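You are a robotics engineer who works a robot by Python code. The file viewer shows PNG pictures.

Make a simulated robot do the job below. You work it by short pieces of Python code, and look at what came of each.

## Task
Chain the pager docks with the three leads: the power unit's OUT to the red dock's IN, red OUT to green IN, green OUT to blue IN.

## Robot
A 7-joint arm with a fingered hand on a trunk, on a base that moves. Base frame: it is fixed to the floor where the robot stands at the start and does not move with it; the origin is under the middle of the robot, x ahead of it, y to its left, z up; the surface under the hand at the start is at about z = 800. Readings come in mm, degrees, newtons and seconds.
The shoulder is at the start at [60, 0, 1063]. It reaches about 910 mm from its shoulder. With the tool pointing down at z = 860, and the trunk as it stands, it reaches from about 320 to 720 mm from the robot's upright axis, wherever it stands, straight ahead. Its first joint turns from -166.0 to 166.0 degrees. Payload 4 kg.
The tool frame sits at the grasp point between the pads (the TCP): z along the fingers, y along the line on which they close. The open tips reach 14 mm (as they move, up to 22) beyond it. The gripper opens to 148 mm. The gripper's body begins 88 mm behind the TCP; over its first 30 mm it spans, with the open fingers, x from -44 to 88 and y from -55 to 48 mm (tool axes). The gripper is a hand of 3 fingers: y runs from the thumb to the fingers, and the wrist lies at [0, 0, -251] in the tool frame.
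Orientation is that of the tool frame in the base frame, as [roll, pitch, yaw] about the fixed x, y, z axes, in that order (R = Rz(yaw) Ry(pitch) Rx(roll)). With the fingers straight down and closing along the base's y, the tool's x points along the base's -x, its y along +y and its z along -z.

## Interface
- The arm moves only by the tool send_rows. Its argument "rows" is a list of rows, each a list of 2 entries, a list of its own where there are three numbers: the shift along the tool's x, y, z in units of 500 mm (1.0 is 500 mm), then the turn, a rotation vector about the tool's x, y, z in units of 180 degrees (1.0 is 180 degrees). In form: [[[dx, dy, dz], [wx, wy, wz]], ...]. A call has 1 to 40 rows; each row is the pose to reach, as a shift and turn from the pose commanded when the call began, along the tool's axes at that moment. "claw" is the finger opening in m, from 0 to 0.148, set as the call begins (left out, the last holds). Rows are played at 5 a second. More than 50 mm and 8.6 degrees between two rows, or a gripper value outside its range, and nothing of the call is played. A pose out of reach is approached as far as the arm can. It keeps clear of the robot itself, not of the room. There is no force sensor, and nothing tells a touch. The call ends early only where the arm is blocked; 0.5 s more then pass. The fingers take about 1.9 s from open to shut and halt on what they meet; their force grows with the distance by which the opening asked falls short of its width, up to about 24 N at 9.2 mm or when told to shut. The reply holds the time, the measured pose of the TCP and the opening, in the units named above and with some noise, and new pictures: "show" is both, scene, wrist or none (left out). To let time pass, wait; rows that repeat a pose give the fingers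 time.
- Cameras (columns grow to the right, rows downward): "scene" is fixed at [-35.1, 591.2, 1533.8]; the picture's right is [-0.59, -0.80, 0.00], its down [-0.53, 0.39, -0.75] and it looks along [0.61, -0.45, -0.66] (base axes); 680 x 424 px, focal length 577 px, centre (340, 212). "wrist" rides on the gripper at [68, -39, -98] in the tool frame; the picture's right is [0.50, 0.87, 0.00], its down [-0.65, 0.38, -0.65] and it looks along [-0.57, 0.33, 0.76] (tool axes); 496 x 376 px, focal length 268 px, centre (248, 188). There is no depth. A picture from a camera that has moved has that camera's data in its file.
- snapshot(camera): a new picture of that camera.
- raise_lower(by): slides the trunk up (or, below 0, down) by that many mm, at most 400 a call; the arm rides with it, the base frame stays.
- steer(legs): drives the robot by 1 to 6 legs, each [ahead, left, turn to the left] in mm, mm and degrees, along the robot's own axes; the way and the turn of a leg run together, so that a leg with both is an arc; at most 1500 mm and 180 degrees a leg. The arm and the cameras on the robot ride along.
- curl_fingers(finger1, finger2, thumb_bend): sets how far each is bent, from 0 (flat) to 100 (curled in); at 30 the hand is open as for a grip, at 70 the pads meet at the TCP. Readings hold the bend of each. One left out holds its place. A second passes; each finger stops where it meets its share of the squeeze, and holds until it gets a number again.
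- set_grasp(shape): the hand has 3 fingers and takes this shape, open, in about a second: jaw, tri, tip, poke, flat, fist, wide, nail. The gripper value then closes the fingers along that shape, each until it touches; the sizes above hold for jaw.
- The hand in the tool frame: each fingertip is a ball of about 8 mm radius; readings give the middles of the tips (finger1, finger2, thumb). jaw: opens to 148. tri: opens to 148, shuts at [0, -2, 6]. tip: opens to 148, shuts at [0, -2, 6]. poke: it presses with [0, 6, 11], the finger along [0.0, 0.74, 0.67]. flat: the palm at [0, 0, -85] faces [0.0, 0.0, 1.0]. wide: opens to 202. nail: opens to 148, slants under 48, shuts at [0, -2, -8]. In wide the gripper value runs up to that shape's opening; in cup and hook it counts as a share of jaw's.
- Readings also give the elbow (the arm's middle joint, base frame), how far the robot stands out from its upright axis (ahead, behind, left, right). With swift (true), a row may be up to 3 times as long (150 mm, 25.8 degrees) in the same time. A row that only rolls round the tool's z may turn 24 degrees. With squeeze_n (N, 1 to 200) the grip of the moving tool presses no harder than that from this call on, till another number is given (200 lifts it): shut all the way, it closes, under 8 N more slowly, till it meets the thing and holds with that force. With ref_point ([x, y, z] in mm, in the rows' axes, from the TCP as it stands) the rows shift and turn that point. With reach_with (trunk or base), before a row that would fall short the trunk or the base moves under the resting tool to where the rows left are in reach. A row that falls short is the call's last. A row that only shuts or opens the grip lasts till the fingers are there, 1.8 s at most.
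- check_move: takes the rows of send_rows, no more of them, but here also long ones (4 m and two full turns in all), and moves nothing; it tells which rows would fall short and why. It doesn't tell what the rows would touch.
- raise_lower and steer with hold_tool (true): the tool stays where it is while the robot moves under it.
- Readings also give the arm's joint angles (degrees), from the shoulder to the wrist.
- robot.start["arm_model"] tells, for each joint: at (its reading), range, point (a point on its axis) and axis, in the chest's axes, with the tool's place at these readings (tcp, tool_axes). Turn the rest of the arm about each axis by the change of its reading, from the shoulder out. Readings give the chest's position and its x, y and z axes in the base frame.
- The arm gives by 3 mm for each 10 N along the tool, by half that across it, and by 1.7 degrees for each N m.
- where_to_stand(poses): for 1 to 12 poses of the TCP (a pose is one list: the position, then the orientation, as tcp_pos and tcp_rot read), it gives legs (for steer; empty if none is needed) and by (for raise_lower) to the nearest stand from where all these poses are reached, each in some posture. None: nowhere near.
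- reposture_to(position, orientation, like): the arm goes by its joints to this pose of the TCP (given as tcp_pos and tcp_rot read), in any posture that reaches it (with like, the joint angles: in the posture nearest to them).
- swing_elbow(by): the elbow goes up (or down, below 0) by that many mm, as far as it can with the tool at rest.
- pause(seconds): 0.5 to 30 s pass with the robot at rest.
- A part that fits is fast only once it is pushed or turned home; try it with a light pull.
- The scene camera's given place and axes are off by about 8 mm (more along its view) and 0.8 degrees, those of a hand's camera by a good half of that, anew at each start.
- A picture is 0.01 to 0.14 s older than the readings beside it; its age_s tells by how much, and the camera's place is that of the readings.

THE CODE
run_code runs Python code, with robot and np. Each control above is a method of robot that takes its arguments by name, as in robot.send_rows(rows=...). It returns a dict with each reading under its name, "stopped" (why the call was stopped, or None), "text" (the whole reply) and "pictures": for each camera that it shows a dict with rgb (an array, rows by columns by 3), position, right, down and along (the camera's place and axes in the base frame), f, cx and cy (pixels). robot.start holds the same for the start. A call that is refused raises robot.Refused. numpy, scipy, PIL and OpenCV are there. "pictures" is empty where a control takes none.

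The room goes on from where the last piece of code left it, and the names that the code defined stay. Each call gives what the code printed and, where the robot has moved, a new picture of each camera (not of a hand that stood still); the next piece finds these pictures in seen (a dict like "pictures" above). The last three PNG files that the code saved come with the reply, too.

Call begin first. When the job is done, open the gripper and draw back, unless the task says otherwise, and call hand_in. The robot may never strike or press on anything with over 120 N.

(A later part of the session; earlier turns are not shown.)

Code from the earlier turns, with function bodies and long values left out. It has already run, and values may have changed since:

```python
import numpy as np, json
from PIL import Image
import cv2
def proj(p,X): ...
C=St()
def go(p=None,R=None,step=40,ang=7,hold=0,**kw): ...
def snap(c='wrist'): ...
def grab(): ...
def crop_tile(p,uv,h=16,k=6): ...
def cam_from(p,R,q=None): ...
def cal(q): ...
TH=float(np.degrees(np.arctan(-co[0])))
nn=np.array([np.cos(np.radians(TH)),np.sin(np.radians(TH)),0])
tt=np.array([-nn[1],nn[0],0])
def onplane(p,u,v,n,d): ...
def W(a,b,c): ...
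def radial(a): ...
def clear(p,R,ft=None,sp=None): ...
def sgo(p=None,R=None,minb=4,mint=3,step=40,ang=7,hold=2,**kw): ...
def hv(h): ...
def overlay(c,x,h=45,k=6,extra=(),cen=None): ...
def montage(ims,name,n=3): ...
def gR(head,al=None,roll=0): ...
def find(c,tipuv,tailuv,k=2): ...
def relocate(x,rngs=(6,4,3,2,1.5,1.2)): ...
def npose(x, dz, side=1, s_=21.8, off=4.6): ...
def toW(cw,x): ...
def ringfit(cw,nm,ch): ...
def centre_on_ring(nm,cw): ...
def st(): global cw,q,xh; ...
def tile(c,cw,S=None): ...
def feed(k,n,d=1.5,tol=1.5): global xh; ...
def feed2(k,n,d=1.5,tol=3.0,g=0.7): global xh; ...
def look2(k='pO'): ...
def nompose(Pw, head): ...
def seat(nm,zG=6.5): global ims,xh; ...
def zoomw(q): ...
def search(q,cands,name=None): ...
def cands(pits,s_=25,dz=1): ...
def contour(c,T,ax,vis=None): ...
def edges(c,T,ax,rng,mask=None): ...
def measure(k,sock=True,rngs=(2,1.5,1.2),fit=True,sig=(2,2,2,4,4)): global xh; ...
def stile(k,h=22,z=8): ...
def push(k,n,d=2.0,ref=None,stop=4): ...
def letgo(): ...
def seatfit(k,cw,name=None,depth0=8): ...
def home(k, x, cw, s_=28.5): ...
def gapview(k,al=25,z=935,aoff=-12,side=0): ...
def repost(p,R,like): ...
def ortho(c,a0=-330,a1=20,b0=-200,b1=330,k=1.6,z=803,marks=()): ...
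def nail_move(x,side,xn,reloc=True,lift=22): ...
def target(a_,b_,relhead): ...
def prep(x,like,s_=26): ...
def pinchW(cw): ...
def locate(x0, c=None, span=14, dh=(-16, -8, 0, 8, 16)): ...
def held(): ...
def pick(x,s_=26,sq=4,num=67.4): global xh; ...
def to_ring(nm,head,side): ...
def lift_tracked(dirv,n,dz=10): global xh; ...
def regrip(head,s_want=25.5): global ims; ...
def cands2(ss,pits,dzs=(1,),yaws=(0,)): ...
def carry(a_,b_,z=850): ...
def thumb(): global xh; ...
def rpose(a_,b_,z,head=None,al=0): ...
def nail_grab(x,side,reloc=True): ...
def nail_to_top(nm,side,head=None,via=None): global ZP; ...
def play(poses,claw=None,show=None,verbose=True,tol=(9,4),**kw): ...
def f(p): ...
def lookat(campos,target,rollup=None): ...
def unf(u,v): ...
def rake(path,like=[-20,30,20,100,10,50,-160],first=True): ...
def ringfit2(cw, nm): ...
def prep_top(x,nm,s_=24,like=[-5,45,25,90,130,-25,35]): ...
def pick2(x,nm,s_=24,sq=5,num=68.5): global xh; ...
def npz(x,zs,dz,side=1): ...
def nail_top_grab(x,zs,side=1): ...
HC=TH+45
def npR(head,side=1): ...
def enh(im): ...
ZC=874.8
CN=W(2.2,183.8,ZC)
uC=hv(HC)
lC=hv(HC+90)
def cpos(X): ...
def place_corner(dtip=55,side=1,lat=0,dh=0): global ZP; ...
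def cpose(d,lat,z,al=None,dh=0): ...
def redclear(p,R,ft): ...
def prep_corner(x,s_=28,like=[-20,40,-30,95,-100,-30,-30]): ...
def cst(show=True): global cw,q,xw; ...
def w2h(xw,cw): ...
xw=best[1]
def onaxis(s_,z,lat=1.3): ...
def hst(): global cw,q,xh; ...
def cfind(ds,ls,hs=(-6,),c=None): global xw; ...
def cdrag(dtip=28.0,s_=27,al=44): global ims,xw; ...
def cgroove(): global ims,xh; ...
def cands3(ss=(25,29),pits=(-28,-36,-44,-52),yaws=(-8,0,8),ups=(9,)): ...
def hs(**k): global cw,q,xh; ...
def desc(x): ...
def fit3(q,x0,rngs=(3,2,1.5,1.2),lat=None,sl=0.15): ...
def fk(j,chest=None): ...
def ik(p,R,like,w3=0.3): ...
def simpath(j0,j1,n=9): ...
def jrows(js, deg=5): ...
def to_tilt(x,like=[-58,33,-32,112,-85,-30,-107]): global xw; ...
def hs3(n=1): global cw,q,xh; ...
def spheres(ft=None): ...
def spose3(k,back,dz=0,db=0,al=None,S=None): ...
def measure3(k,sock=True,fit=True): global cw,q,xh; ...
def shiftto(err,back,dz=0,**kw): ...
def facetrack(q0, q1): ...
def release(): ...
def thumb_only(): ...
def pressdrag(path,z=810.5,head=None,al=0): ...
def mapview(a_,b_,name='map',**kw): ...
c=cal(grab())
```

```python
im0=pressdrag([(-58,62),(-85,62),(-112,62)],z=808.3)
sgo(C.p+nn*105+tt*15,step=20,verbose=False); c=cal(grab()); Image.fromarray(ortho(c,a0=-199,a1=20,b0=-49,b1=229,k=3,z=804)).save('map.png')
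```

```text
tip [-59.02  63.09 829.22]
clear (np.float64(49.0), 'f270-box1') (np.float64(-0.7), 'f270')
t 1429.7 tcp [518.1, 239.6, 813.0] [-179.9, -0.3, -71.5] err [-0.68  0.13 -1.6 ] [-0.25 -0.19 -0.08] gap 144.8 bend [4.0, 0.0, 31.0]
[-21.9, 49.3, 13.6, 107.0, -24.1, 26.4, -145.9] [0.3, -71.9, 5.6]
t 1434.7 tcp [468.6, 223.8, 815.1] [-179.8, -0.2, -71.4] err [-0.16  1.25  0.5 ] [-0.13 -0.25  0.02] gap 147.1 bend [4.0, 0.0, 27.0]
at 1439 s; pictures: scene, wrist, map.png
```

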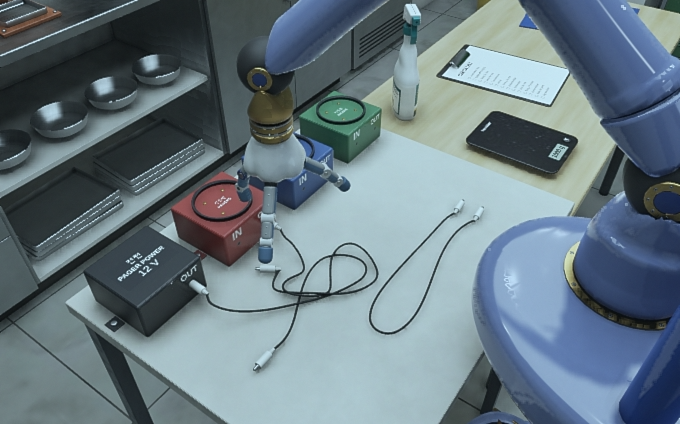

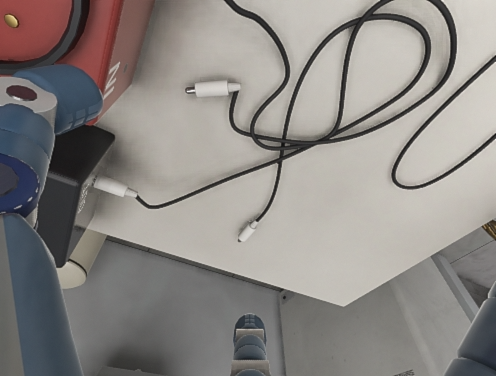

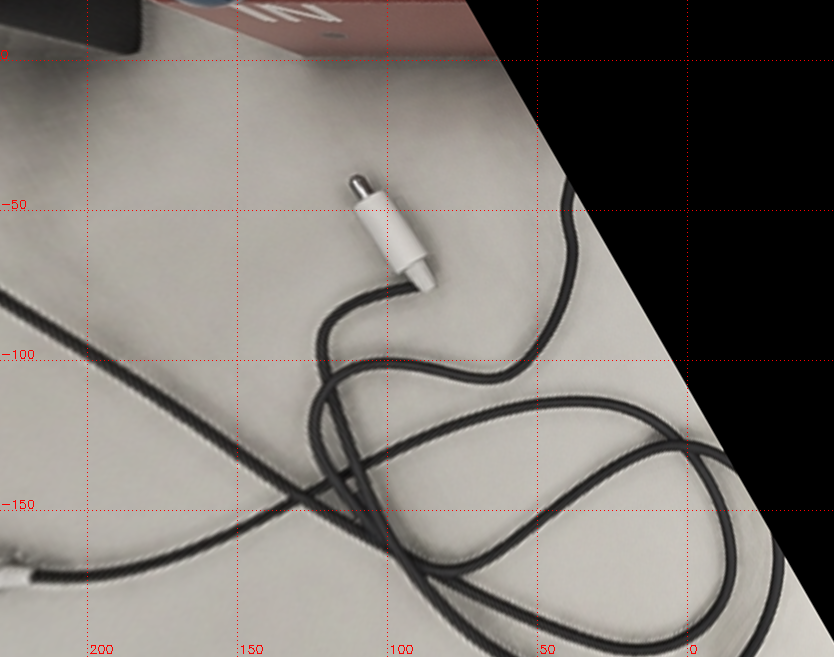

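```python
im0=pressdrag([(-82,113),(-88,140),(-93,163)],z=810)
sgo(C.p+nn*85-tt*45,step=20,verbose=False); c=cal(grab()); Image.fromarray(ortho(c,a0=-199,a1=20,b0=1,b1=279,k=3,z=804)).save('map.png')
```

```text
tip [-82.35 115.39 828.61]
clear (np.float64(73.0), 'f270-box1') (np.float64(1.0), 'f270')
t 1444.7 tcp [481.6, 282.9, 814.9] [-179.4, -0.1, -71.5] err [0.21 1.56 0.2 ] [ 0.1  -0.6  -0.08] gap 144.6 bend [4.0, 0.0, 31.0]
[-29.8, 48.7, 12.8, 108.4, -23.8, 25.1, -138.5] [0.3, -71.0, 4.7]
t 1449.8 tcp [453.3, 324.5, 815.3] [-179.8, -0.2, -71.4] err [-1.01  0.57  0.4 ] [-0.13 -0.25  0.02] gap 144.9 bend [5.0, 0.0, 31.0]
at 1455 s; pictures: scene, wrist, map.png
```

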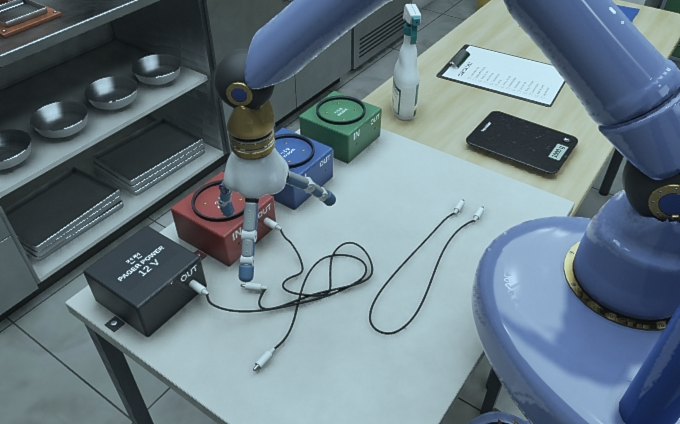

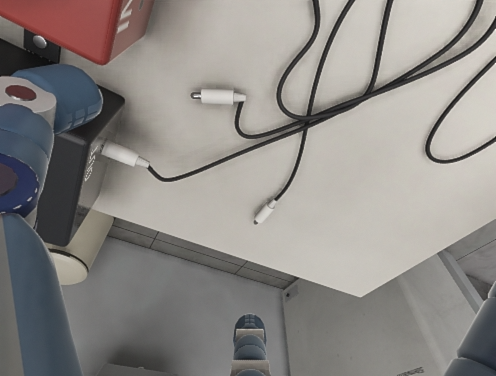

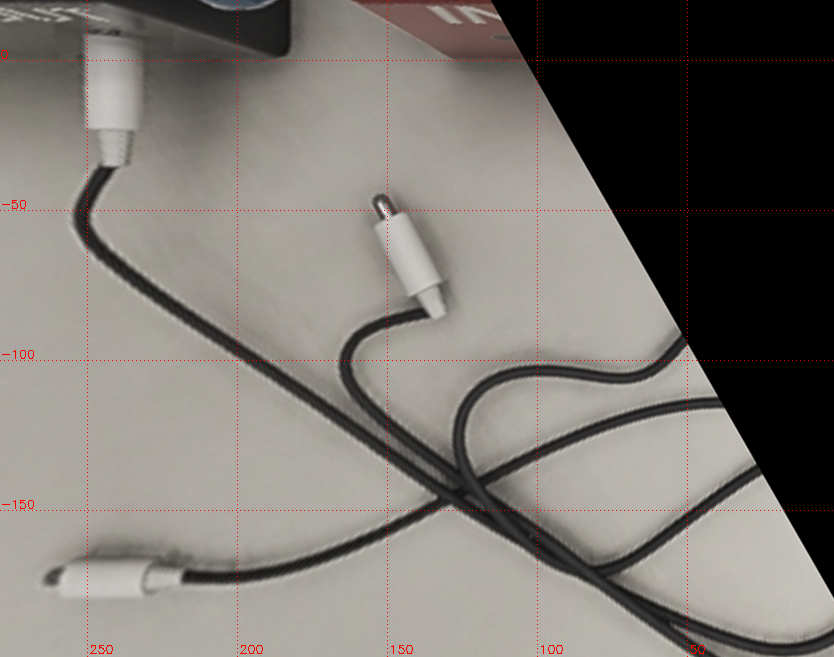

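```python
x=find(c,(190,96),(245,98),k=1)
def yawed(x,dh,s_=21.8): return np.array([*(x[:3]-hv(x[3])*s_+hv(x[3]+dh)*s_),x[3]+dh,0])
ftn=[[25,14.5,-3],[-25,14.5,-3],[0,-29,-3]]
for dh in (0,8,12,16,20): print(dh,[clear(*npose(yawed(x,dh),dz,1),ftn)[0] for dz in (1.5,20,40)])
sgo(C.p-nn*40+[0,0,70],step=25,verbose=False); robot.set_grasp(shape='nail'); r=go(claw=0.027,hold=5,verbose=False); print(r['fingertips'])
p,R=npose(yawed(x,12),190,1); repost(p,R,[-30,35,0,100,0,50,60])
```

```text
[582.58 320.53 880.81  45.96  -0.  ] [-44.59 118.2  880.81] 0.86
0 [(np.float64(-5.3), 'f30-box1'), (np.float64(-5.3), 'f30-box1'), (np.float64(-5.3), 'f30-box1')]
8 [(np.float64(-5.6), 'f30-box1'), (np.float64(-5.6), 'f30-box1'), (np.float64(-5.6), 'f30-box1')]
12 [(np.float64(-5.4), 'f30-box1'), (np.float64(-5.4), 'f30-box1'), (np.float64(-5.4), 'f30-box1')]
16 [(np.float64(-4.9), 'f30-box1'), (np.float64(-4.9), 'f30-box1'), (np.float64(-4.9), 'f30-box1')]
20 [(np.float64(-4.1), 'f30-box1'), (np.float64(-4.1), 'f30-box1'), (np.float64(-4.1), 'f30-box1')]
[[18.1, 11.5, -7.5], [-18.2, 11.4, -8.3], [-0.6, -21.7, -8.0]]
t 1464.0 tcp [570.3, 303.1, 990.3] [-179.9, -0.1, 57.7] err [-1.03  0.68  0.3 ] [ 0.14  0.03 -0.26] gap 26.9 bend [68.0, 68.0, 56.0]
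[-39.3, 37.8, -5.9, 86.4, 4.5, 56.1, 64.4] [327.7, 142.6, 1390.8] None
at 1464 s; pictures: scene, wrist
```

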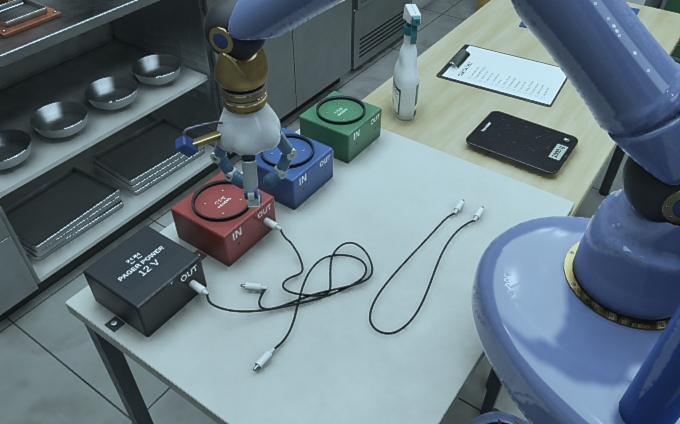

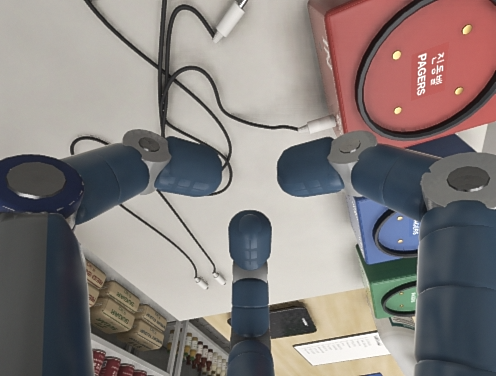

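```python
ZP=806.; x=find(c,(190,96),(245,98),k=1)
cn=cal(grab())
# where do the knuckles stand in the nail shape? (thumb and finger1 joint discs in this picture)
ct=cam_from(np.zeros(3),np.eye(3),cn)
for nm,uv,ang in (('f1 mid',(468,178),30),('f1 dis',(346,144),30),('th mid',(27,178),270),('th dis',(149,144),270)):
    e=radial(ang); n_=np.cross([0,0,1.],e); n_=n_*np.sign(n_@ct['position']); X=onplane(ct,*uv,n_,10); print(nm,round(X@e,1),round(X[2],1))
ftn=[[32,18.5,-8],[-32,18.5,-8],[0,-37,-8]]
for dh in (0,8,12,16,20): print(dh,[clear(*npose(yawed(x,dh),dz,1),ftn)[0] for dz in (1.5,20,40)])
```

```text
[571.66 352.93 805.99  45.52  -0.  ] [-44.63 152.4  805.99] 0.74
f1 mid 61.3 -43.3
f1 dis 42.6 -14.4
th mid 61.0 -42.8
th dis 42.1 -13.8
0 [(np.float64(-6.9), 'f30-box1'), (np.float64(-6.9), 'f30-box1'), (np.float64(-6.9), 'f30-box1')]
8 [(np.float64(-0.4), 'f30-box1'), (np.float64(-0.4), 'f30-box1'), (np.float64(-0.4), 'f30-box1')]
12 [(np.float64(3.5), 'f30-box1'), (np.float64(3.5), 'f30-box1'), (np.float64(3.5), 'f30-box1')]
16 [(np.float64(7.6), 'f30-box1'), (np.float64(7.6), 'f30-box1'), (np.float64(7.6), 'f30-box1')]
20 [(np.float64(11.8), 'f30-box1'), (np.float64(11.8), 'f30-box1'), (np.float64(11.8), 'f30-box1')]
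at 1464 s; pictures: scene, wrist
```

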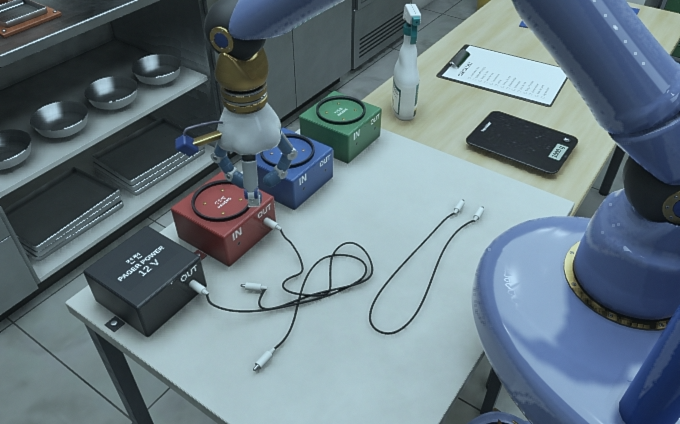

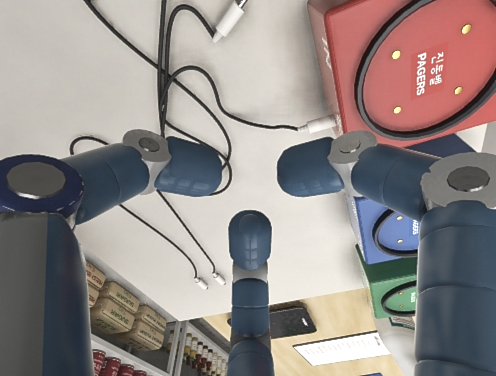

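```python
def nail_grab2(x,side,dh=0,op=0.027,off=4.6,dz=1.5):
    global ZP
    ZP=806.; ims=[]
    r=go(claw=op,squeeze_n=200,hold=2,verbose=False)
    sgo(*npose(yawed(x,dh),130,side,off=off),verbose=False,step=25)
    sgo(*npose(yawed(x,dh),24,side,off=off),minb=1,step=15,verbose=False)
    x2,c=relocate(x,rngs=(3,2,1.5,1.2)); x=np.array([*(x[:2]+x2[:2])/2,ZP,(x[3]+x2[3])/2,0]); y=yawed(x,dh)
    sgo(*npose(y,6,side,off=off),mint=-9,minb=1,hold=0,step=10,verbose=False); r=sgo(*npose(y,dz,side,off=off),mint=-9,minb=1,hold=1,step=3); ims.append(zoomw(grab()))
    r=go(claw=0.0,squeeze_n=5,hold=6,verbose=False); print(r['fingertips'])
    r=go(C.p+[0,0,24],step=8,hold=1,verbose=False); print(r['fingertips'],r['finger_gap']); ims.append(zoomw(grab()))
    return ims,r['finger_gap']>9
ims,ok=nail_grab2(x,1,dh=14,op=0.033,off=5.8); print(ok); montage(ims,'m',2)
```

```text
plug [572.16 352.32 806.    46.45   0.01] {'rear': 0.67, 'front': 0.32, 'end': 0.29, 'side': 0.51, 'cone': 0.36, 'tip': 0.39, 'pin': 1.06}
clear (np.float64(5.1), 'f30-box1') (np.float64(-1.5), 'f30')
t 1470.6 tcp [560.7, 336.4, 801.4] [-179.9, 0.0, 59.9] err [-1.08  2.36 -0.1 ] [ 0.05  0.09 -0.09] gap 31.2 bend [66.0, 66.0, 54.0]
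[[11.8, 7.9, -7.0], [-11.0, 6.9, -9.5], [0.5, -16.2, -8.5]]
[[11.9, 7.7, -9.3], [-11.0, 6.9, -9.5], [0.5, -16.2, -8.5]] 13.9
True
at 1474 s; pictures: scene, wrist, m.png
```

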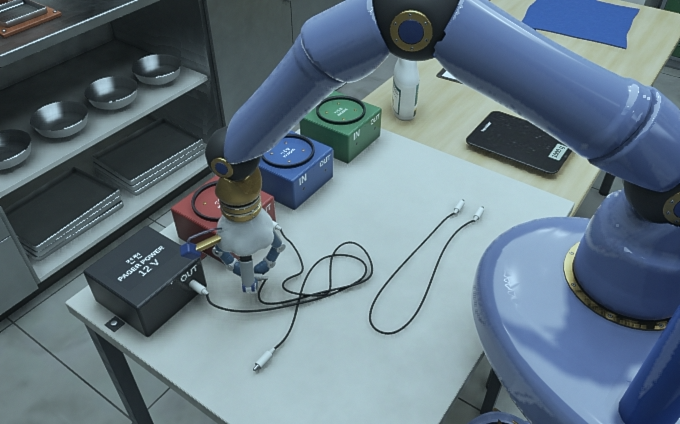

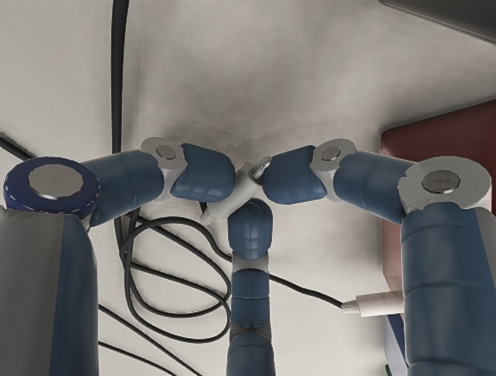

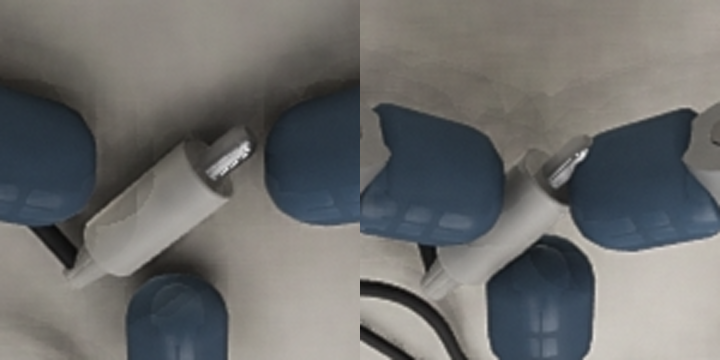

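```python
def xt_(dtip,dh=0,lat=0): return np.array([*(CN+uC*dtip+lC*lat+[0,0,6]),HC+dh,0])
for d_ in (60,68,76,84): print(d_,ik(*npz(xt_(d_),ZC,14),[-42,68,-3,43,3,68,66]))
sgo(C.p-nn*10+[0,0,40],step=10,hold=0,verbose=False,minb=0)
r=sgo(W(-60,160,940),npR(HC),step=15,ang=5,hold=2); print(r['finger_gap']); ims=[grab()['rgb']]
r=sgo(*npz(xt_(15),ZC,32),step=12,hold=0,verbose=False)
r=sgo(*npz(xt_(68),ZC,13),step=8,hold=2,minb=-2); print(r['joint angles'],r['finger_gap']); ims.append(grab()['rgb']); montage(ims,'m',2)
```

```text
60 (array([-43.,  71.,  -3.,  40.,   3.,  69.,  67.]), 0.0)
68 (array([-43.,  74.,  -3.,  33.,   3.,  72.,  68.]), 0.0)
76 (array([-43.,  79.,  -3.,  24.,   3.,  77.,  68.]), 0.0)
84 (array([-43.,  84.,  -3.,  13.,   3.,  83.,  69.]), 3.2)
clear (np.float64(24.1), 'f30-box1') (np.float64(70.0), 'f150')
t 1477.4 tcp [553.5, 354.8, 939.8] [-180.0, 0.0, 63.7] err [-1.16 -0.44 -0.2 ] [0.   0.   0.12] gap 13.6 bend [72.0, 72.0, 59.0]
13.6
clear (np.float64(9.8), 'f30-box0') (np.float64(84.8), 'f150')
t 1481.4 tcp [630.8, 436.6, 887.7] [-180.0, 0.0, 63.7] err [ 0.09 -0.34 -0.1 ] [0.   0.   0.12] gap 13.6 bend [72.0, 72.0, 59.0]
[-42.7, 74.6, -2.5, 32.9, 2.6, 72.6, 67.5] 13.6
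at 1482 s; pictures: scene, wrist, m.png
```

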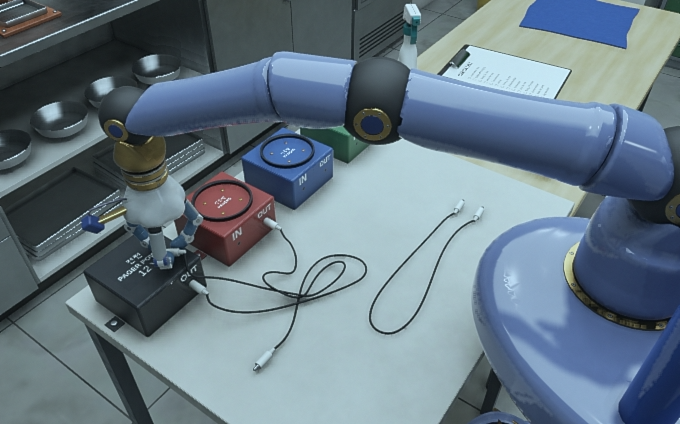

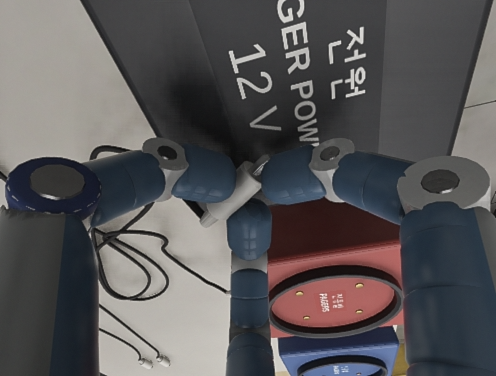

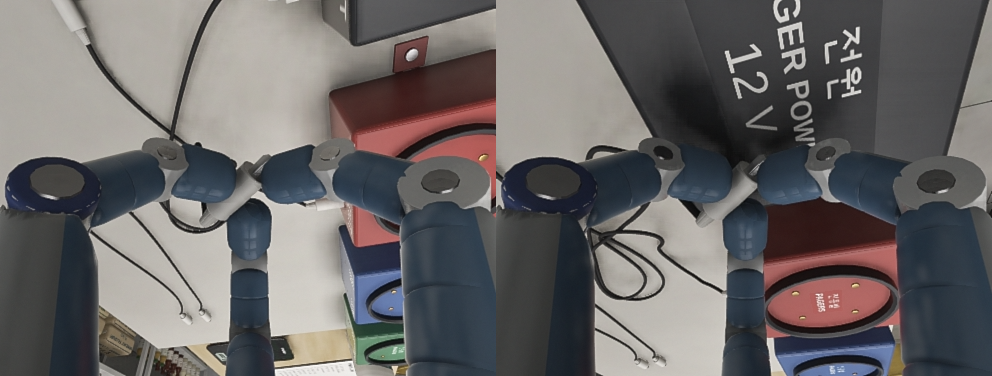

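```python
p0=C.p.copy(); ims=[]
sgo(p0+[0,0,12],step=8,hold=0,verbose=False,minb=0)
r=sgo(p0+[0,0,12]-tt*12-nn*3,npR(HC-80),step=8,ang=6,hold=2,minb=0); print(r['joint angles'],r['finger_gap']); ims.append(grab()['rgb'])
r=sgo(*npz(xt_(58,4),ZC,22),step=8,ang=6,hold=2,minb=0); print(r['joint angles'],r['finger_gap']); ims.append(grab()['rgb']); montage(ims,'m',2)
```

```text
clear (np.float64(21.8), 'f150-box0') (np.float64(96.8), 'f150')
t 1485.8 tcp [631.2, 425.8, 900.1] [-179.9, 0.2, -16.4] err [-0.49  1.19  0.3 ] [0.15 0.16 0.02] gap 13.9 bend [72.0, 72.0, 59.0]
[-45.6, 71.1, -13.9, 38.9, 14.2, 71.0, 142.8] 13.9
clear (np.float64(18.8), 'f30-box0') (np.float64(93.8), 'f150')
t 1489.6 tcp [627.6, 426.8, 897.8] [179.8, 0.1, 67.5] err [-0.18 -0.85  1.  ] [-0.17 -0.15 -0.08] gap 13.9 bend [72.0, 72.0, 59.0]
[-42.1, 70.2, -1.4, 40.3, 1.2, 69.6, 63.5] 13.9
at 1490 s; pictures: scene, wrist, m.png
```

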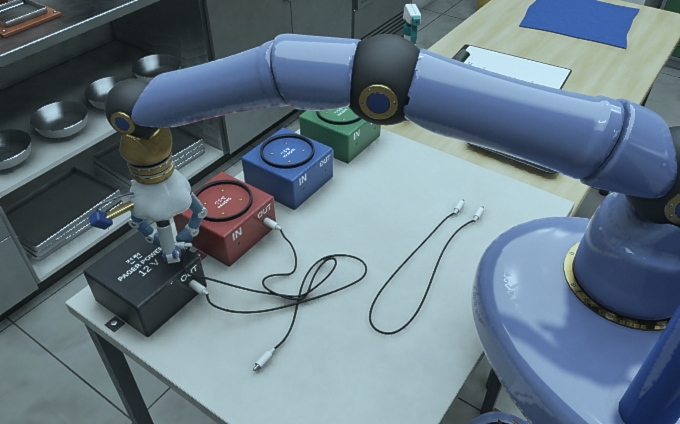

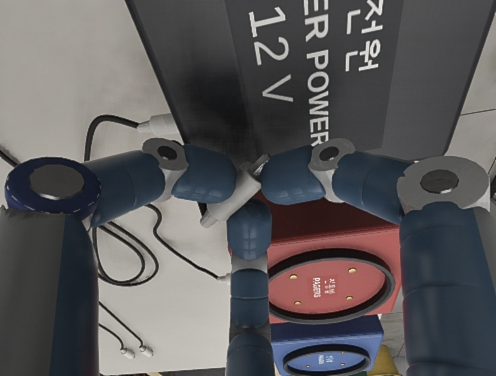

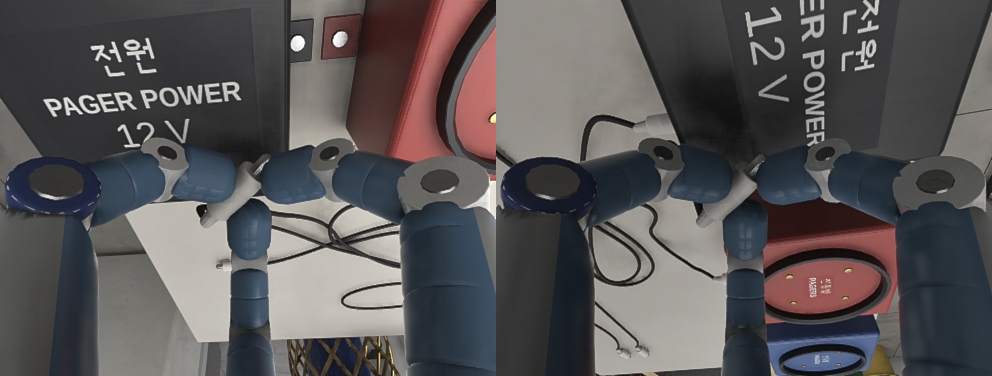

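```python
ims=[]; hd=TH-15
def xe(a_,b_,hd): return np.array([*(W(a_,b_,ZC+6)),hd,0])
sgo(*npz(xe(26,212,hd),ZC,26),step=8,ang=6,hold=1,minb=0,verbose=False); ims.append(zoomw(grab()))
go(*npz(xe(26,212,hd),ZC,5),step=4,hold=1,verbose=False); ims.append(zoomw(grab()))
r=go(*npz(xe(66,203,hd),ZC,5),step=4,hold=1); ims.append(zoomw(grab())); print(r['joint angles'],r['finger_gap'])
r=go(*npz(xt_(56,4),ZC,7),step=4,ang=5,hold=1); ims.append(zoomw(grab())); print(r['joint angles'],r['finger_gap'])
montage(ims,'m',4)
ps=snap('scene'); Image.fromarray(crop_tile(ps,np.round(proj(ps,CN)),50,7)).save('s.png')
```

```text
t 1497.4 tcp [638.9, 429.2, 880.0] [179.9, 0.0, 3.6] err [-0.02 -0.99  0.2 ] [-0.1  -0.01  0.02] gap 13.9 bend [72.0, 72.0, 59.0]
[-44.3, 76.4, -12.4, 31.4, 12.6, 73.0, 124.0] 13.9
t 1500.7 tcp [627.4, 426.0, 882.5] [-179.8, -0.2, 67.5] err [0.51 0.14 0.7 ] [ 0.26  0.11 -0.08] gap 13.9 bend [72.0, 72.0, 59.0]
[-42.4, 71.0, -3.0, 41.3, 3.4, 67.7, 62.5] 13.9
at 1501 s; pictures: scene, wrist, m.png, s.png
```

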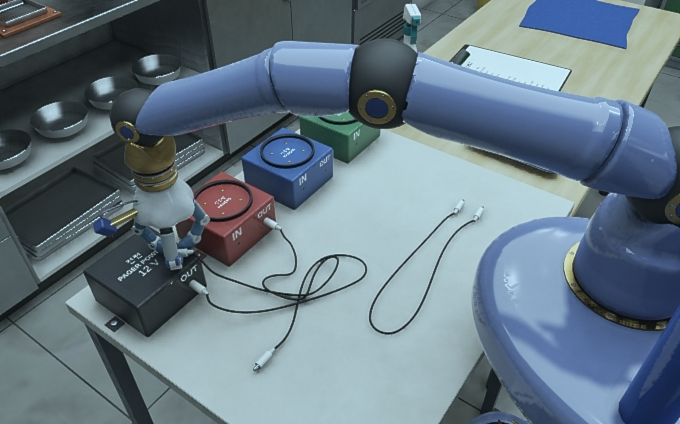

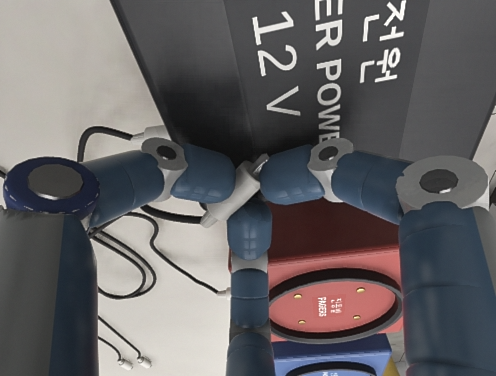

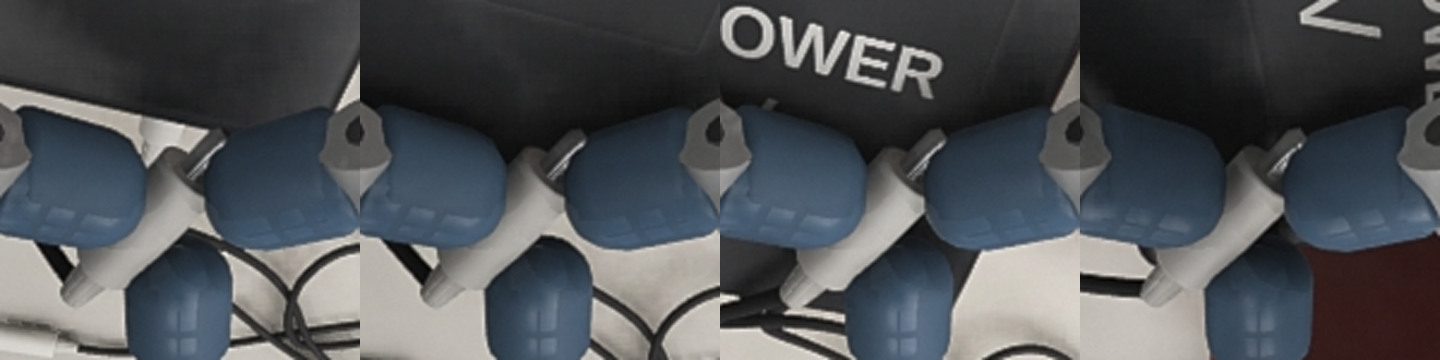

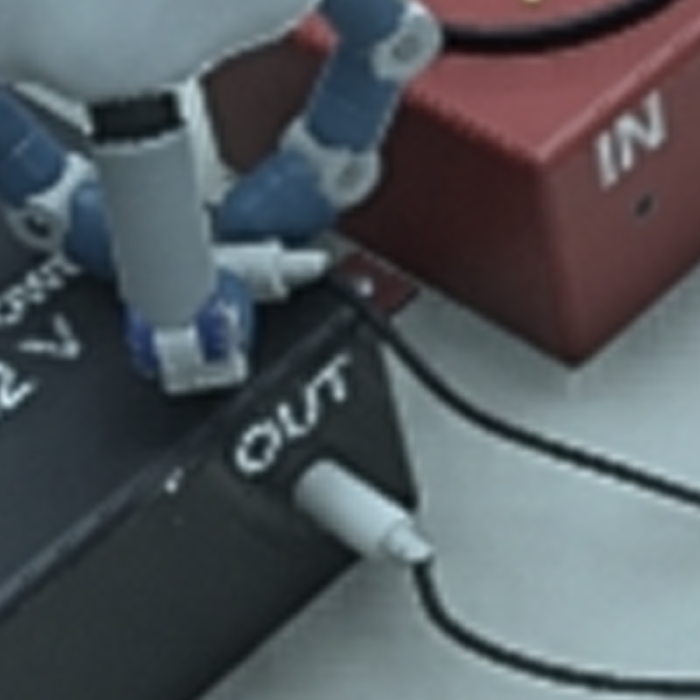

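```python
def release_corner(xt,side=1):
    global ZP
    go(*npz(xt,ZC,2.0,side),step=3,hold=1); ims=[]
    go(claw=0.021,squeeze_n=200,hold=4,verbose=False); go(claw=0.027,hold=3,verbose=False); ims.append(zoomw(grab()))
    go(C.p+[0,0,24],step=6,hold=1,verbose=False)
    ZP=ZC+6
    try: x,c=relocate(xt)
    finally: ZP=806.
    ims.append(cv2.resize(overlay(c,x),(360,360))); print('corner frame',cpos(x[:3]),x[3]-HC); return ims,x
i0,x=release_corner(xt_(52,4)); T=cpos(x[:3])
if 42<T[0]<60 and abs(T[1])<12:
    im=to_tilt(x); i0.append(cv2.resize(im,(360,360)))
montage(i0,'m',3)
```

```text
t 1501.9 tcp [623.9, 423.0, 877.5] [-179.8, -0.2, 67.4] err [-1.21  0.72  0.7 ] [ 0.26  0.11 -0.18] gap 14.0 bend [72.0, 72.0, 59.0]
plug [630.1  442.59 880.8   61.19   0.  ] {'rear': 0.71, 'front': 0.37, 'side': 0.46, 'cone': 0.12, 'tip': 0.08, 'pin': 0.15}
corner frame [50.99 -1.54  6.  ] -2.3901892700534972
t 1516.5 tcp [600.4, 384.6, 1007.9] [-135.8, 0.1, -28.7] err [0.31 0.04 0.58] [ 0.22 -0.01  0.11] gap 22.0 bend [64.0, 64.0, 64.0]
[-53.6, 34.4, -27.4, 109.6, -81.1, -32.6, -112.3] [285.8, 166.7, 1410.7] None
fingers [63.0, 63.0, 45.0] [[18.0, 9.7, 6.4], [-18.1, 11.7, 5.2], [-0.3, -53.8, 5.7]] 52.3
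clear (np.float64(13.5), 'f150-box0') (np.float64(88.5), 'f150')
t 1520.7 tcp [617.7, 419.6, 908.0] [-135.9, 0.1, -28.7] err [-0.18 -0.78 -1.32] [0.14 0.04 0.11] gap 52.3 bend [63.0, 63.0, 45.0]
[-53.1, 51.0, -24.8, 100.9, -64.3, -34.3, -123.6] [326.2, 216.8, 1334.2]
score 30 [49.23 -3.26  6.  ] -0.8781546959583011
at 1521 s; pictures: scene, wrist, m.png
```

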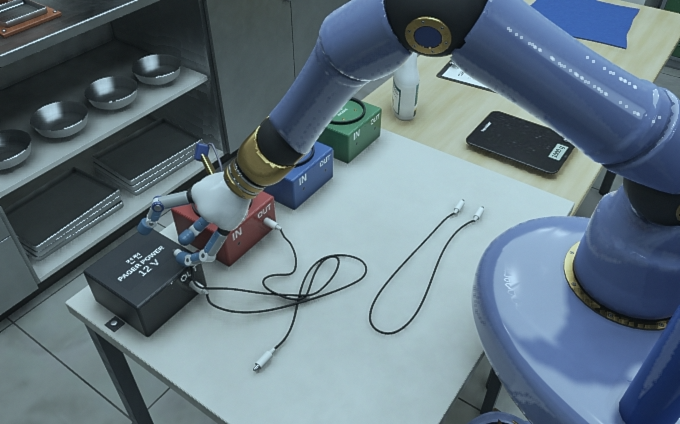

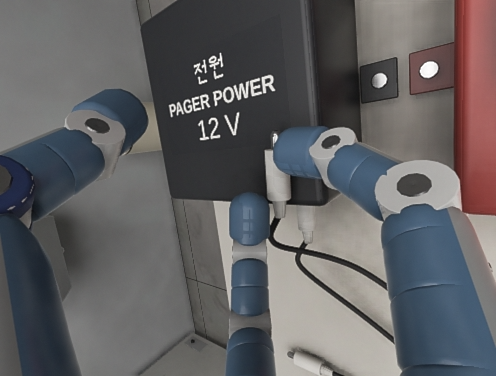

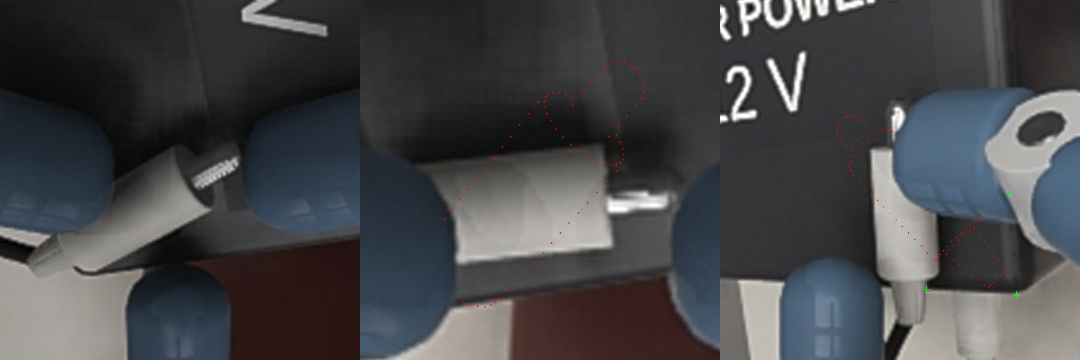

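```python
def to_upright(x,zs,side=1,like=[-42,50,-3,65,3,66,90]):
    sgo(C.p+[0,0,45],verbose=False,hold=0,minb=0); sgo(C.p-nn*60+[0,0,45],verbose=False,hold=0)
    robot.set_grasp(shape='nail'); go(claw=0.027,hold=3,verbose=False,squeeze_n=200)
    p,R=npz(x,zs,115,side); repost(p-nn*55-tt*20,R,like); r=sgo(*npz(x,zs,45,side),step=20); return cal(grab())
c=cal(grab()); ZP=ZC+6; x=find(c,(274,131),(279,218),k=1); ZP=806.
print(cpos(x[:3]),x[3]-HC); ims=[cv2.resize(overlay(c,x),(360,360))]
c=to_upright(x,ZC); ZP=ZC+6
i2,ok=nail_top_grab(x,ZC); ZP=806.; montage(ims+i2,'m',4); print(ok)
```

```text
[638.19 427.49 880.79  14.72   0.  ] [ 42.2  201.88 880.79] 0.49
[ 41.06 -15.5    5.99] -48.86334186248978
t 1531.1 tcp [574.7, 381.4, 991.1] [-180.0, 0.0, 14.7] err [2.19 0.38 1.3 ] [ 0.    0.   -0.02] gap 26.7 bend [68.0, 68.0, 56.0]
[-54.9, 48.3, -23.4, 70.6, 19.2, 64.8, 105.6] [313.5, 216.8, 1347.9] None
clear (np.float64(42.3), 'f30-box0') (np.float64(116.8), 'f150')
t 1532.7 tcp [619.3, 418.3, 919.6] [180.0, 0.0, 14.8] err [ 1.02  0.8  -0.2 ] [ 0.   -0.    0.08] gap 26.7 bend [68.0, 68.0, 56.0]
plug [637.93 428.35 880.8   15.87   0.  ] {'rear': 0.49, 'front': 0.49, 'end': 0.47, 'side': 0.49, 'cone': 0.38, 'tip': 1.09, 'pin': 0.94}
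t 1535.8 tcp [618.3, 417.2, 876.2] [-179.9, 0.2, 15.4] err [ 0.05 -0.53 -0.1 ] [0.04 0.22 0.11] gap 26.7 bend [68.0, 68.0, 56.0]
[[11.0, 8.1, -10.1], [-9.7, 6.7, -8.9], [0.1, -15.5, -9.3]]
[[11.0, 8.1, -10.1], [-9.7, 6.7, -8.9], [0.1, -15.5, -9.3]] 15.0
True
at 1540 s; pictures: scene, wrist, m.png
```

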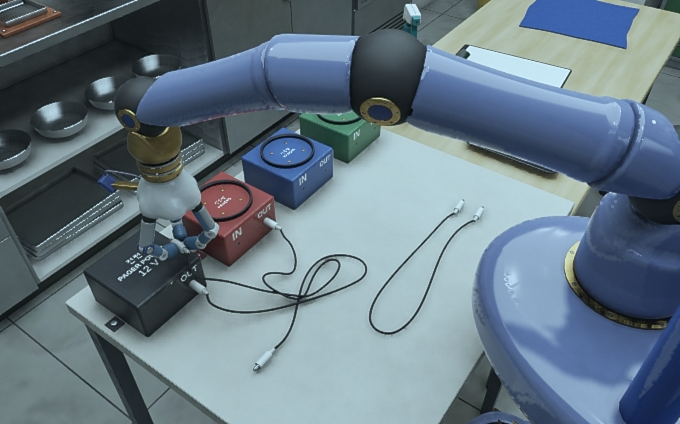

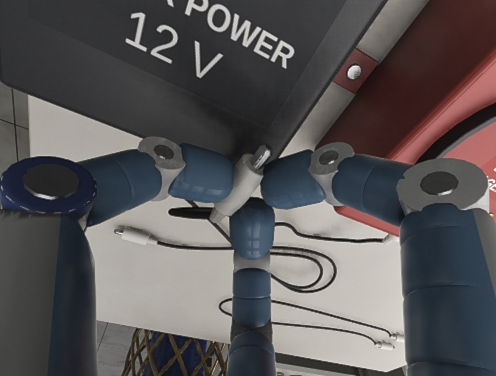

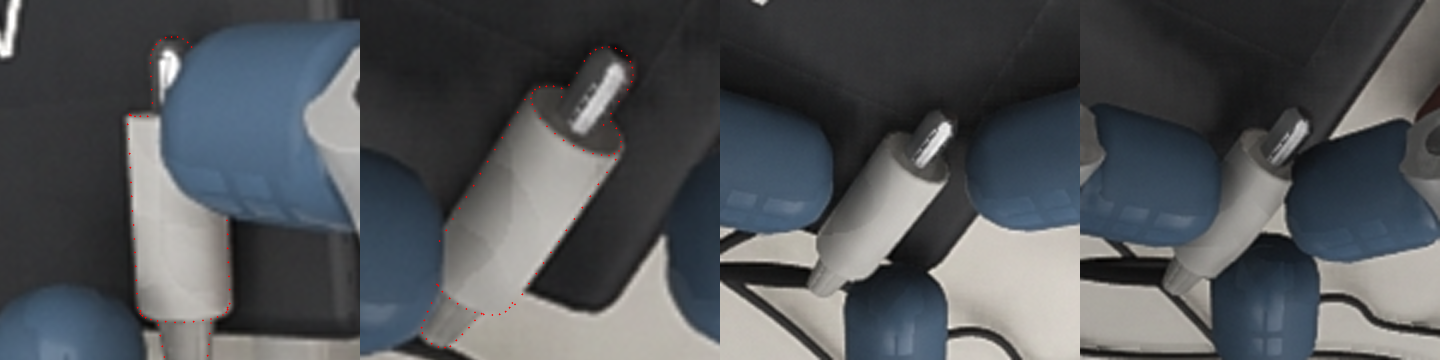

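```python
def xtail(dtail,dh): return np.array([*(CN+uC*dtail+[0,0,6]+hv(HC+dh)*45.5),HC+dh,0])
def set_and_release(over,dtail=12,side=1):
    global ZP,xw
    if over is not None:
        go(*npz(xtail(dtail,0),ZC,12,side),step=6,ang=6,verbose=False); r=go(*npz(xtail(dtail,over),ZC,10,side),step=6,ang=6,hold=3,verbose=False); print(r['joint angles'],r['finger_gap'])
    xt=xtail(dtail,2); go(*npz(xt,ZC,7,side),step=6,ang=6,verbose=False); go(*npz(xt,ZC,2,side),step=3,hold=1,verbose=False); ims=[zoomw(grab())]
    go(claw=0.020,squeeze_n=200,hold=4,verbose=False); ims.append(zoomw(grab()))
    go(claw=0.026,hold=4,verbose=False); ims.append(zoomw(grab()))
    return ims
ims=set_and_release(50); montage(ims,'m',3)
```

```text
[-44.5, 67.8, -3.7, 47.6, 3.8, 64.8, 18.0] 14.9
at 1551 s; pictures: scene, wrist, m.png
```

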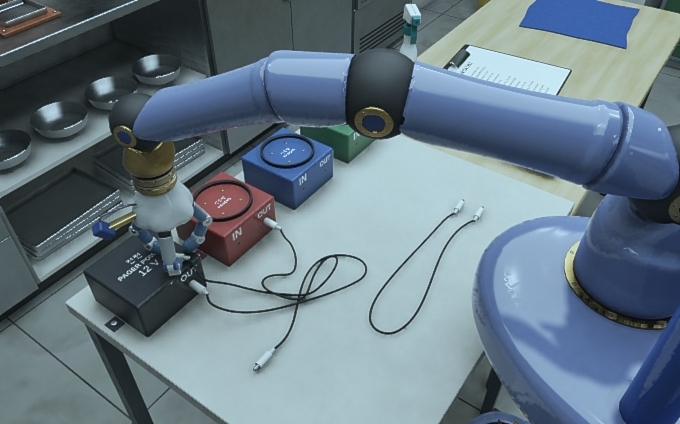

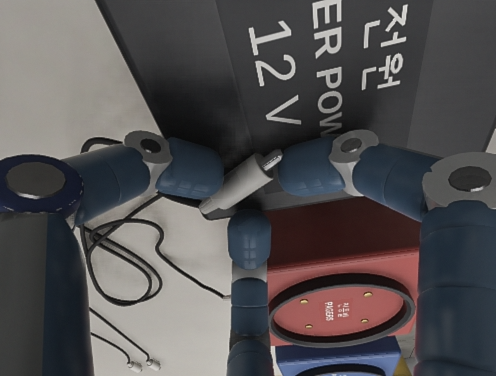

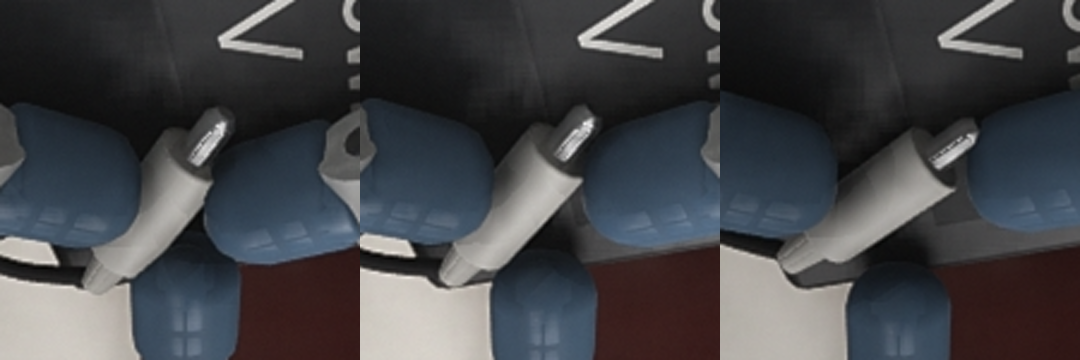

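```python
r=go(claw=0.0,squeeze_n=5,hold=6,verbose=False); r=go(C.p+[0,0,24],step=8,hold=1,verbose=False); print(r['fingertips'],r['finger_gap']); ims=[zoomw(grab())]
if r['finger_gap']>9:
    r=sgo(W(-15,90,990),npR(HC),step=15,hold=1,verbose=False); ims.append(crop_tile(snap('scene'),(250,260),90,2))
    r=sgo(W(-45,125,905),npR(HC),step=12,hold=1,verbose=False); ims.append(crop_tile(snap('scene'),(250,260),90,2))
    r=sgo(*npz(xtail(8,2),ZC,26),step=10,hold=1); print(r['finger_gap']); ims.append(crop_tile(snap('scene'),(250,260),90,2))
    if r['finger_gap']>9: ims+=set_and_release(None,dtail=8)
montage([cv2.resize(i,(360,360)) for i in ims],'m',4)
```

```text
[[11.6, 7.8, -10.4], [-8.0, 5.2, -7.8], [-0.5, -17.3, -8.2]] 14.5
clear (np.float64(21.1), 'f150-box1') (np.float64(97.8), 'f150')
t 1561.6 tcp [624.1, 425.5, 900.5] [179.7, 0.1, 65.4] err [ 0.52  1.04 -0.3 ] [-0.22 -0.23 -0.18] gap 12.8 bend [72.0, 74.0, 58.0]
12.8
at 1568 s; pictures: scene, wrist, m.png
```

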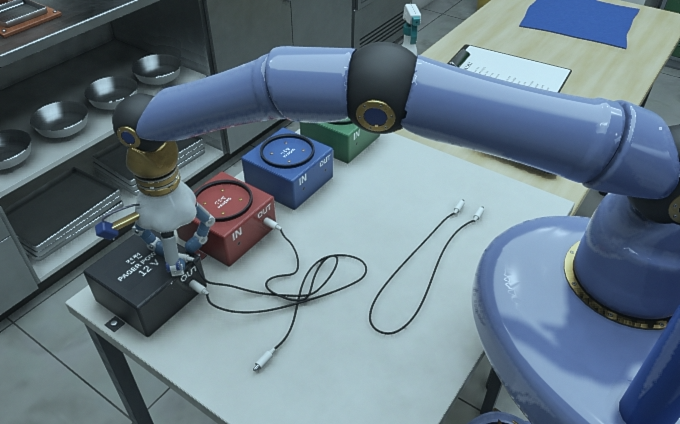

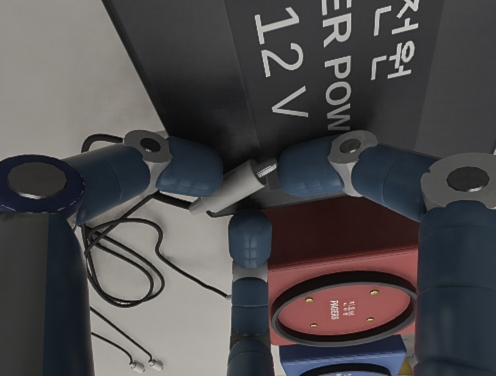

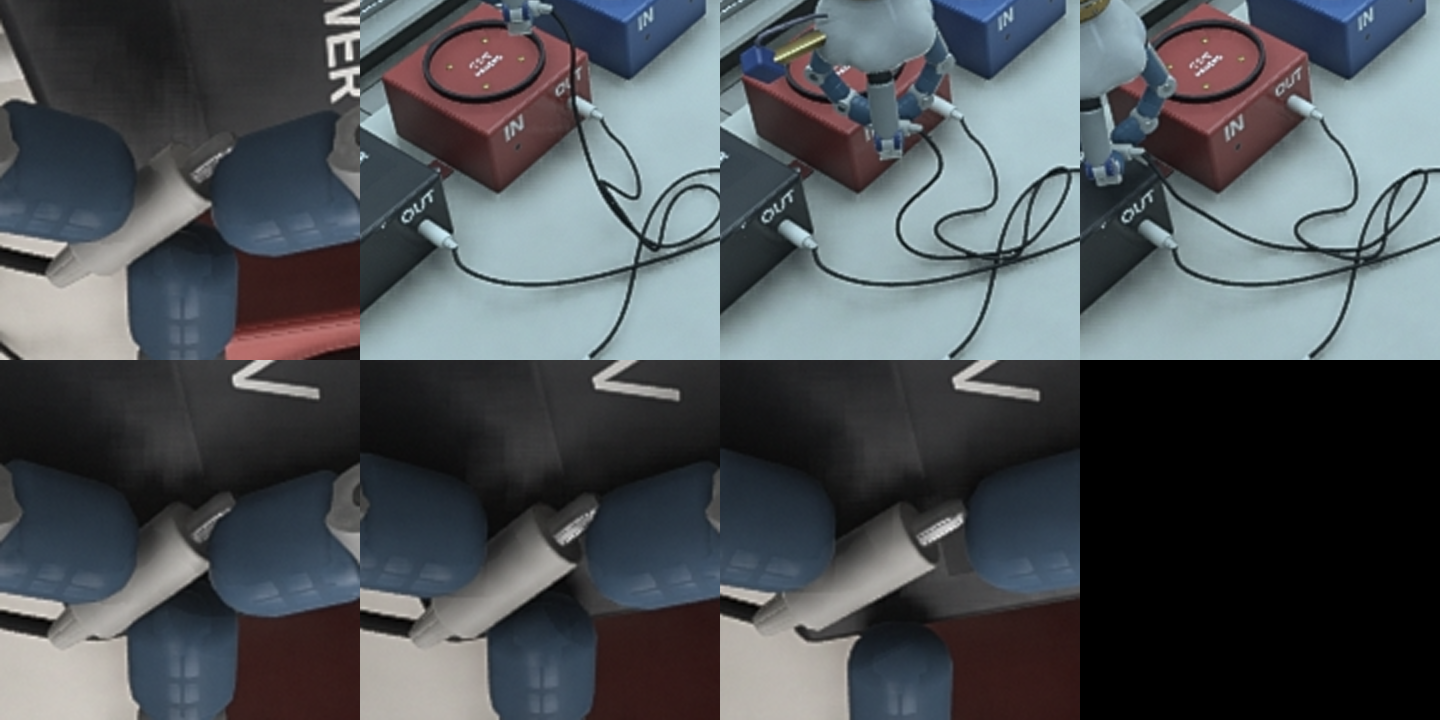

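```python
go(claw=0.034,hold=3,verbose=False); go(C.p+[0,0,26],step=5,hold=1,verbose=False); ims=[zoomw(grab())]
sgo(C.p+[0,0,45],verbose=False,hold=0,minb=0); sgo(C.p-nn*90+[0,0,40],verbose=False,hold=0)
robot.set_grasp(shape='jaw'); repost(W(-100,135,975),gR(TH,0),[-28,35,13,100,-22,45,-142]); thumb_only()
sgo(W(-80,125,940),step=20,verbose=False)
c=cal(grab()); Image.fromarray(ortho(c,a0=-199,a1=60,b0=1,b1=279,k=3,z=804)).save('map.png')
```

```text
t 1577.9 tcp [525.1, 319.1, 975.4] [180.0, -0.2, -71.2] err [0.39 0.3  0.4 ] [-0.19 -0.06  0.22] gap 147.1 bend [30.0, 30.0, 30.0]
[-24.2, 36.8, 21.9, 94.3, -16.6, 52.2, -146.3] [347.7, 104.3, 1396.0] None
fingers [2.0, 0.0, 22.0] [[97.3, 56.0, -13.7], [-98.9, 55.8, -14.1], [-0.6, -76.6, 5.7]] 151.2
at 1582 s; pictures: scene, wrist, map.png
```

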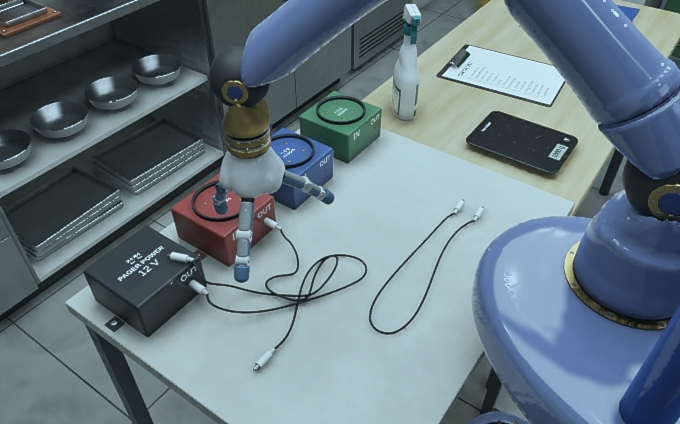

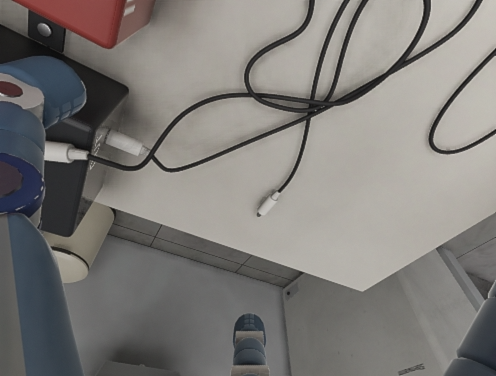

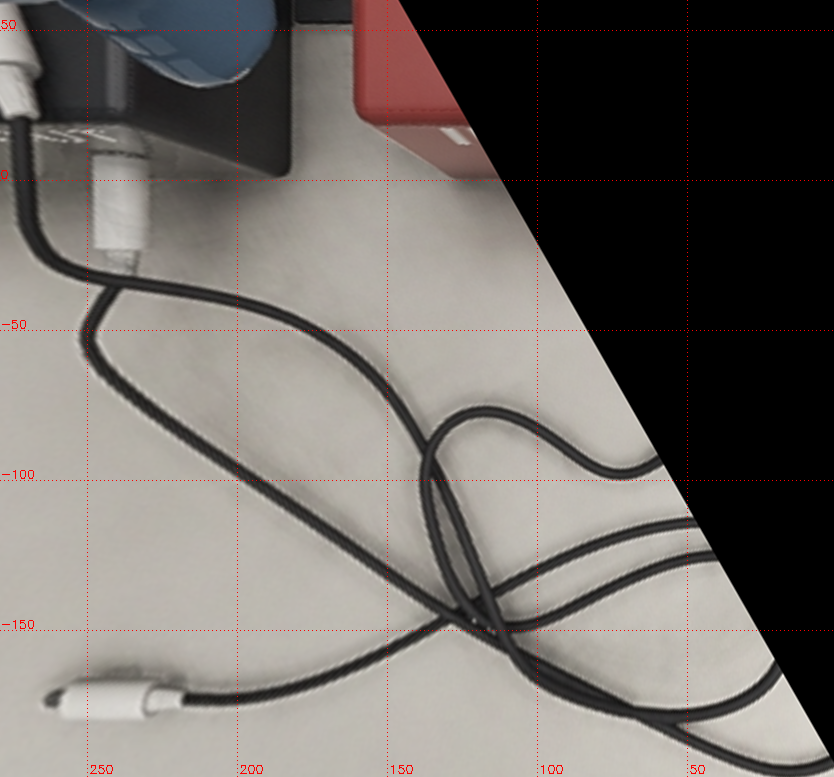

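```python
im0=pressdrag([(-78,146),(-58,134),(-42,118)],z=810)
sgo(W(-60,150,950),step=20,verbose=False)
c=cal(grab()); Image.fromarray(ortho(c,a0=-149,a1=70,b0=61,b1=279,k=3,z=881)).save('map.png')
ps=snap('scene'); Image.fromarray(crop_tile(ps,np.round(proj(ps,CN)),60,6)).save('s.png')
```

```text
tip [-78.56 147.72 829.9 ]
clear (np.float64(70.2), 'f270-box1') (np.float64(1.0), 'f270')
t 1587.8 tcp [469.8, 310.6, 816.5] [-180.0, -0.1, -71.4] err [ 0.16 -0.66  0.8 ] [-0.09 -0.03  0.02] gap 151.2 bend [2.0, 0.0, 22.0]
[-32.5, 49.7, 14.2, 105.5, -24.0, 27.8, -135.3] [-0.6, -76.6, 5.7]
t 1592.1 tcp [512.9, 294.6, 815.6] [179.9, -0.1, -71.4] err [ 0.21 -1.59 -0.1 ] [-0.13  0.06  0.02] gap 151.2 bend [2.0, 0.0, 22.0]
at 1597 s; pictures: scene, wrist, map.png, s.png
```

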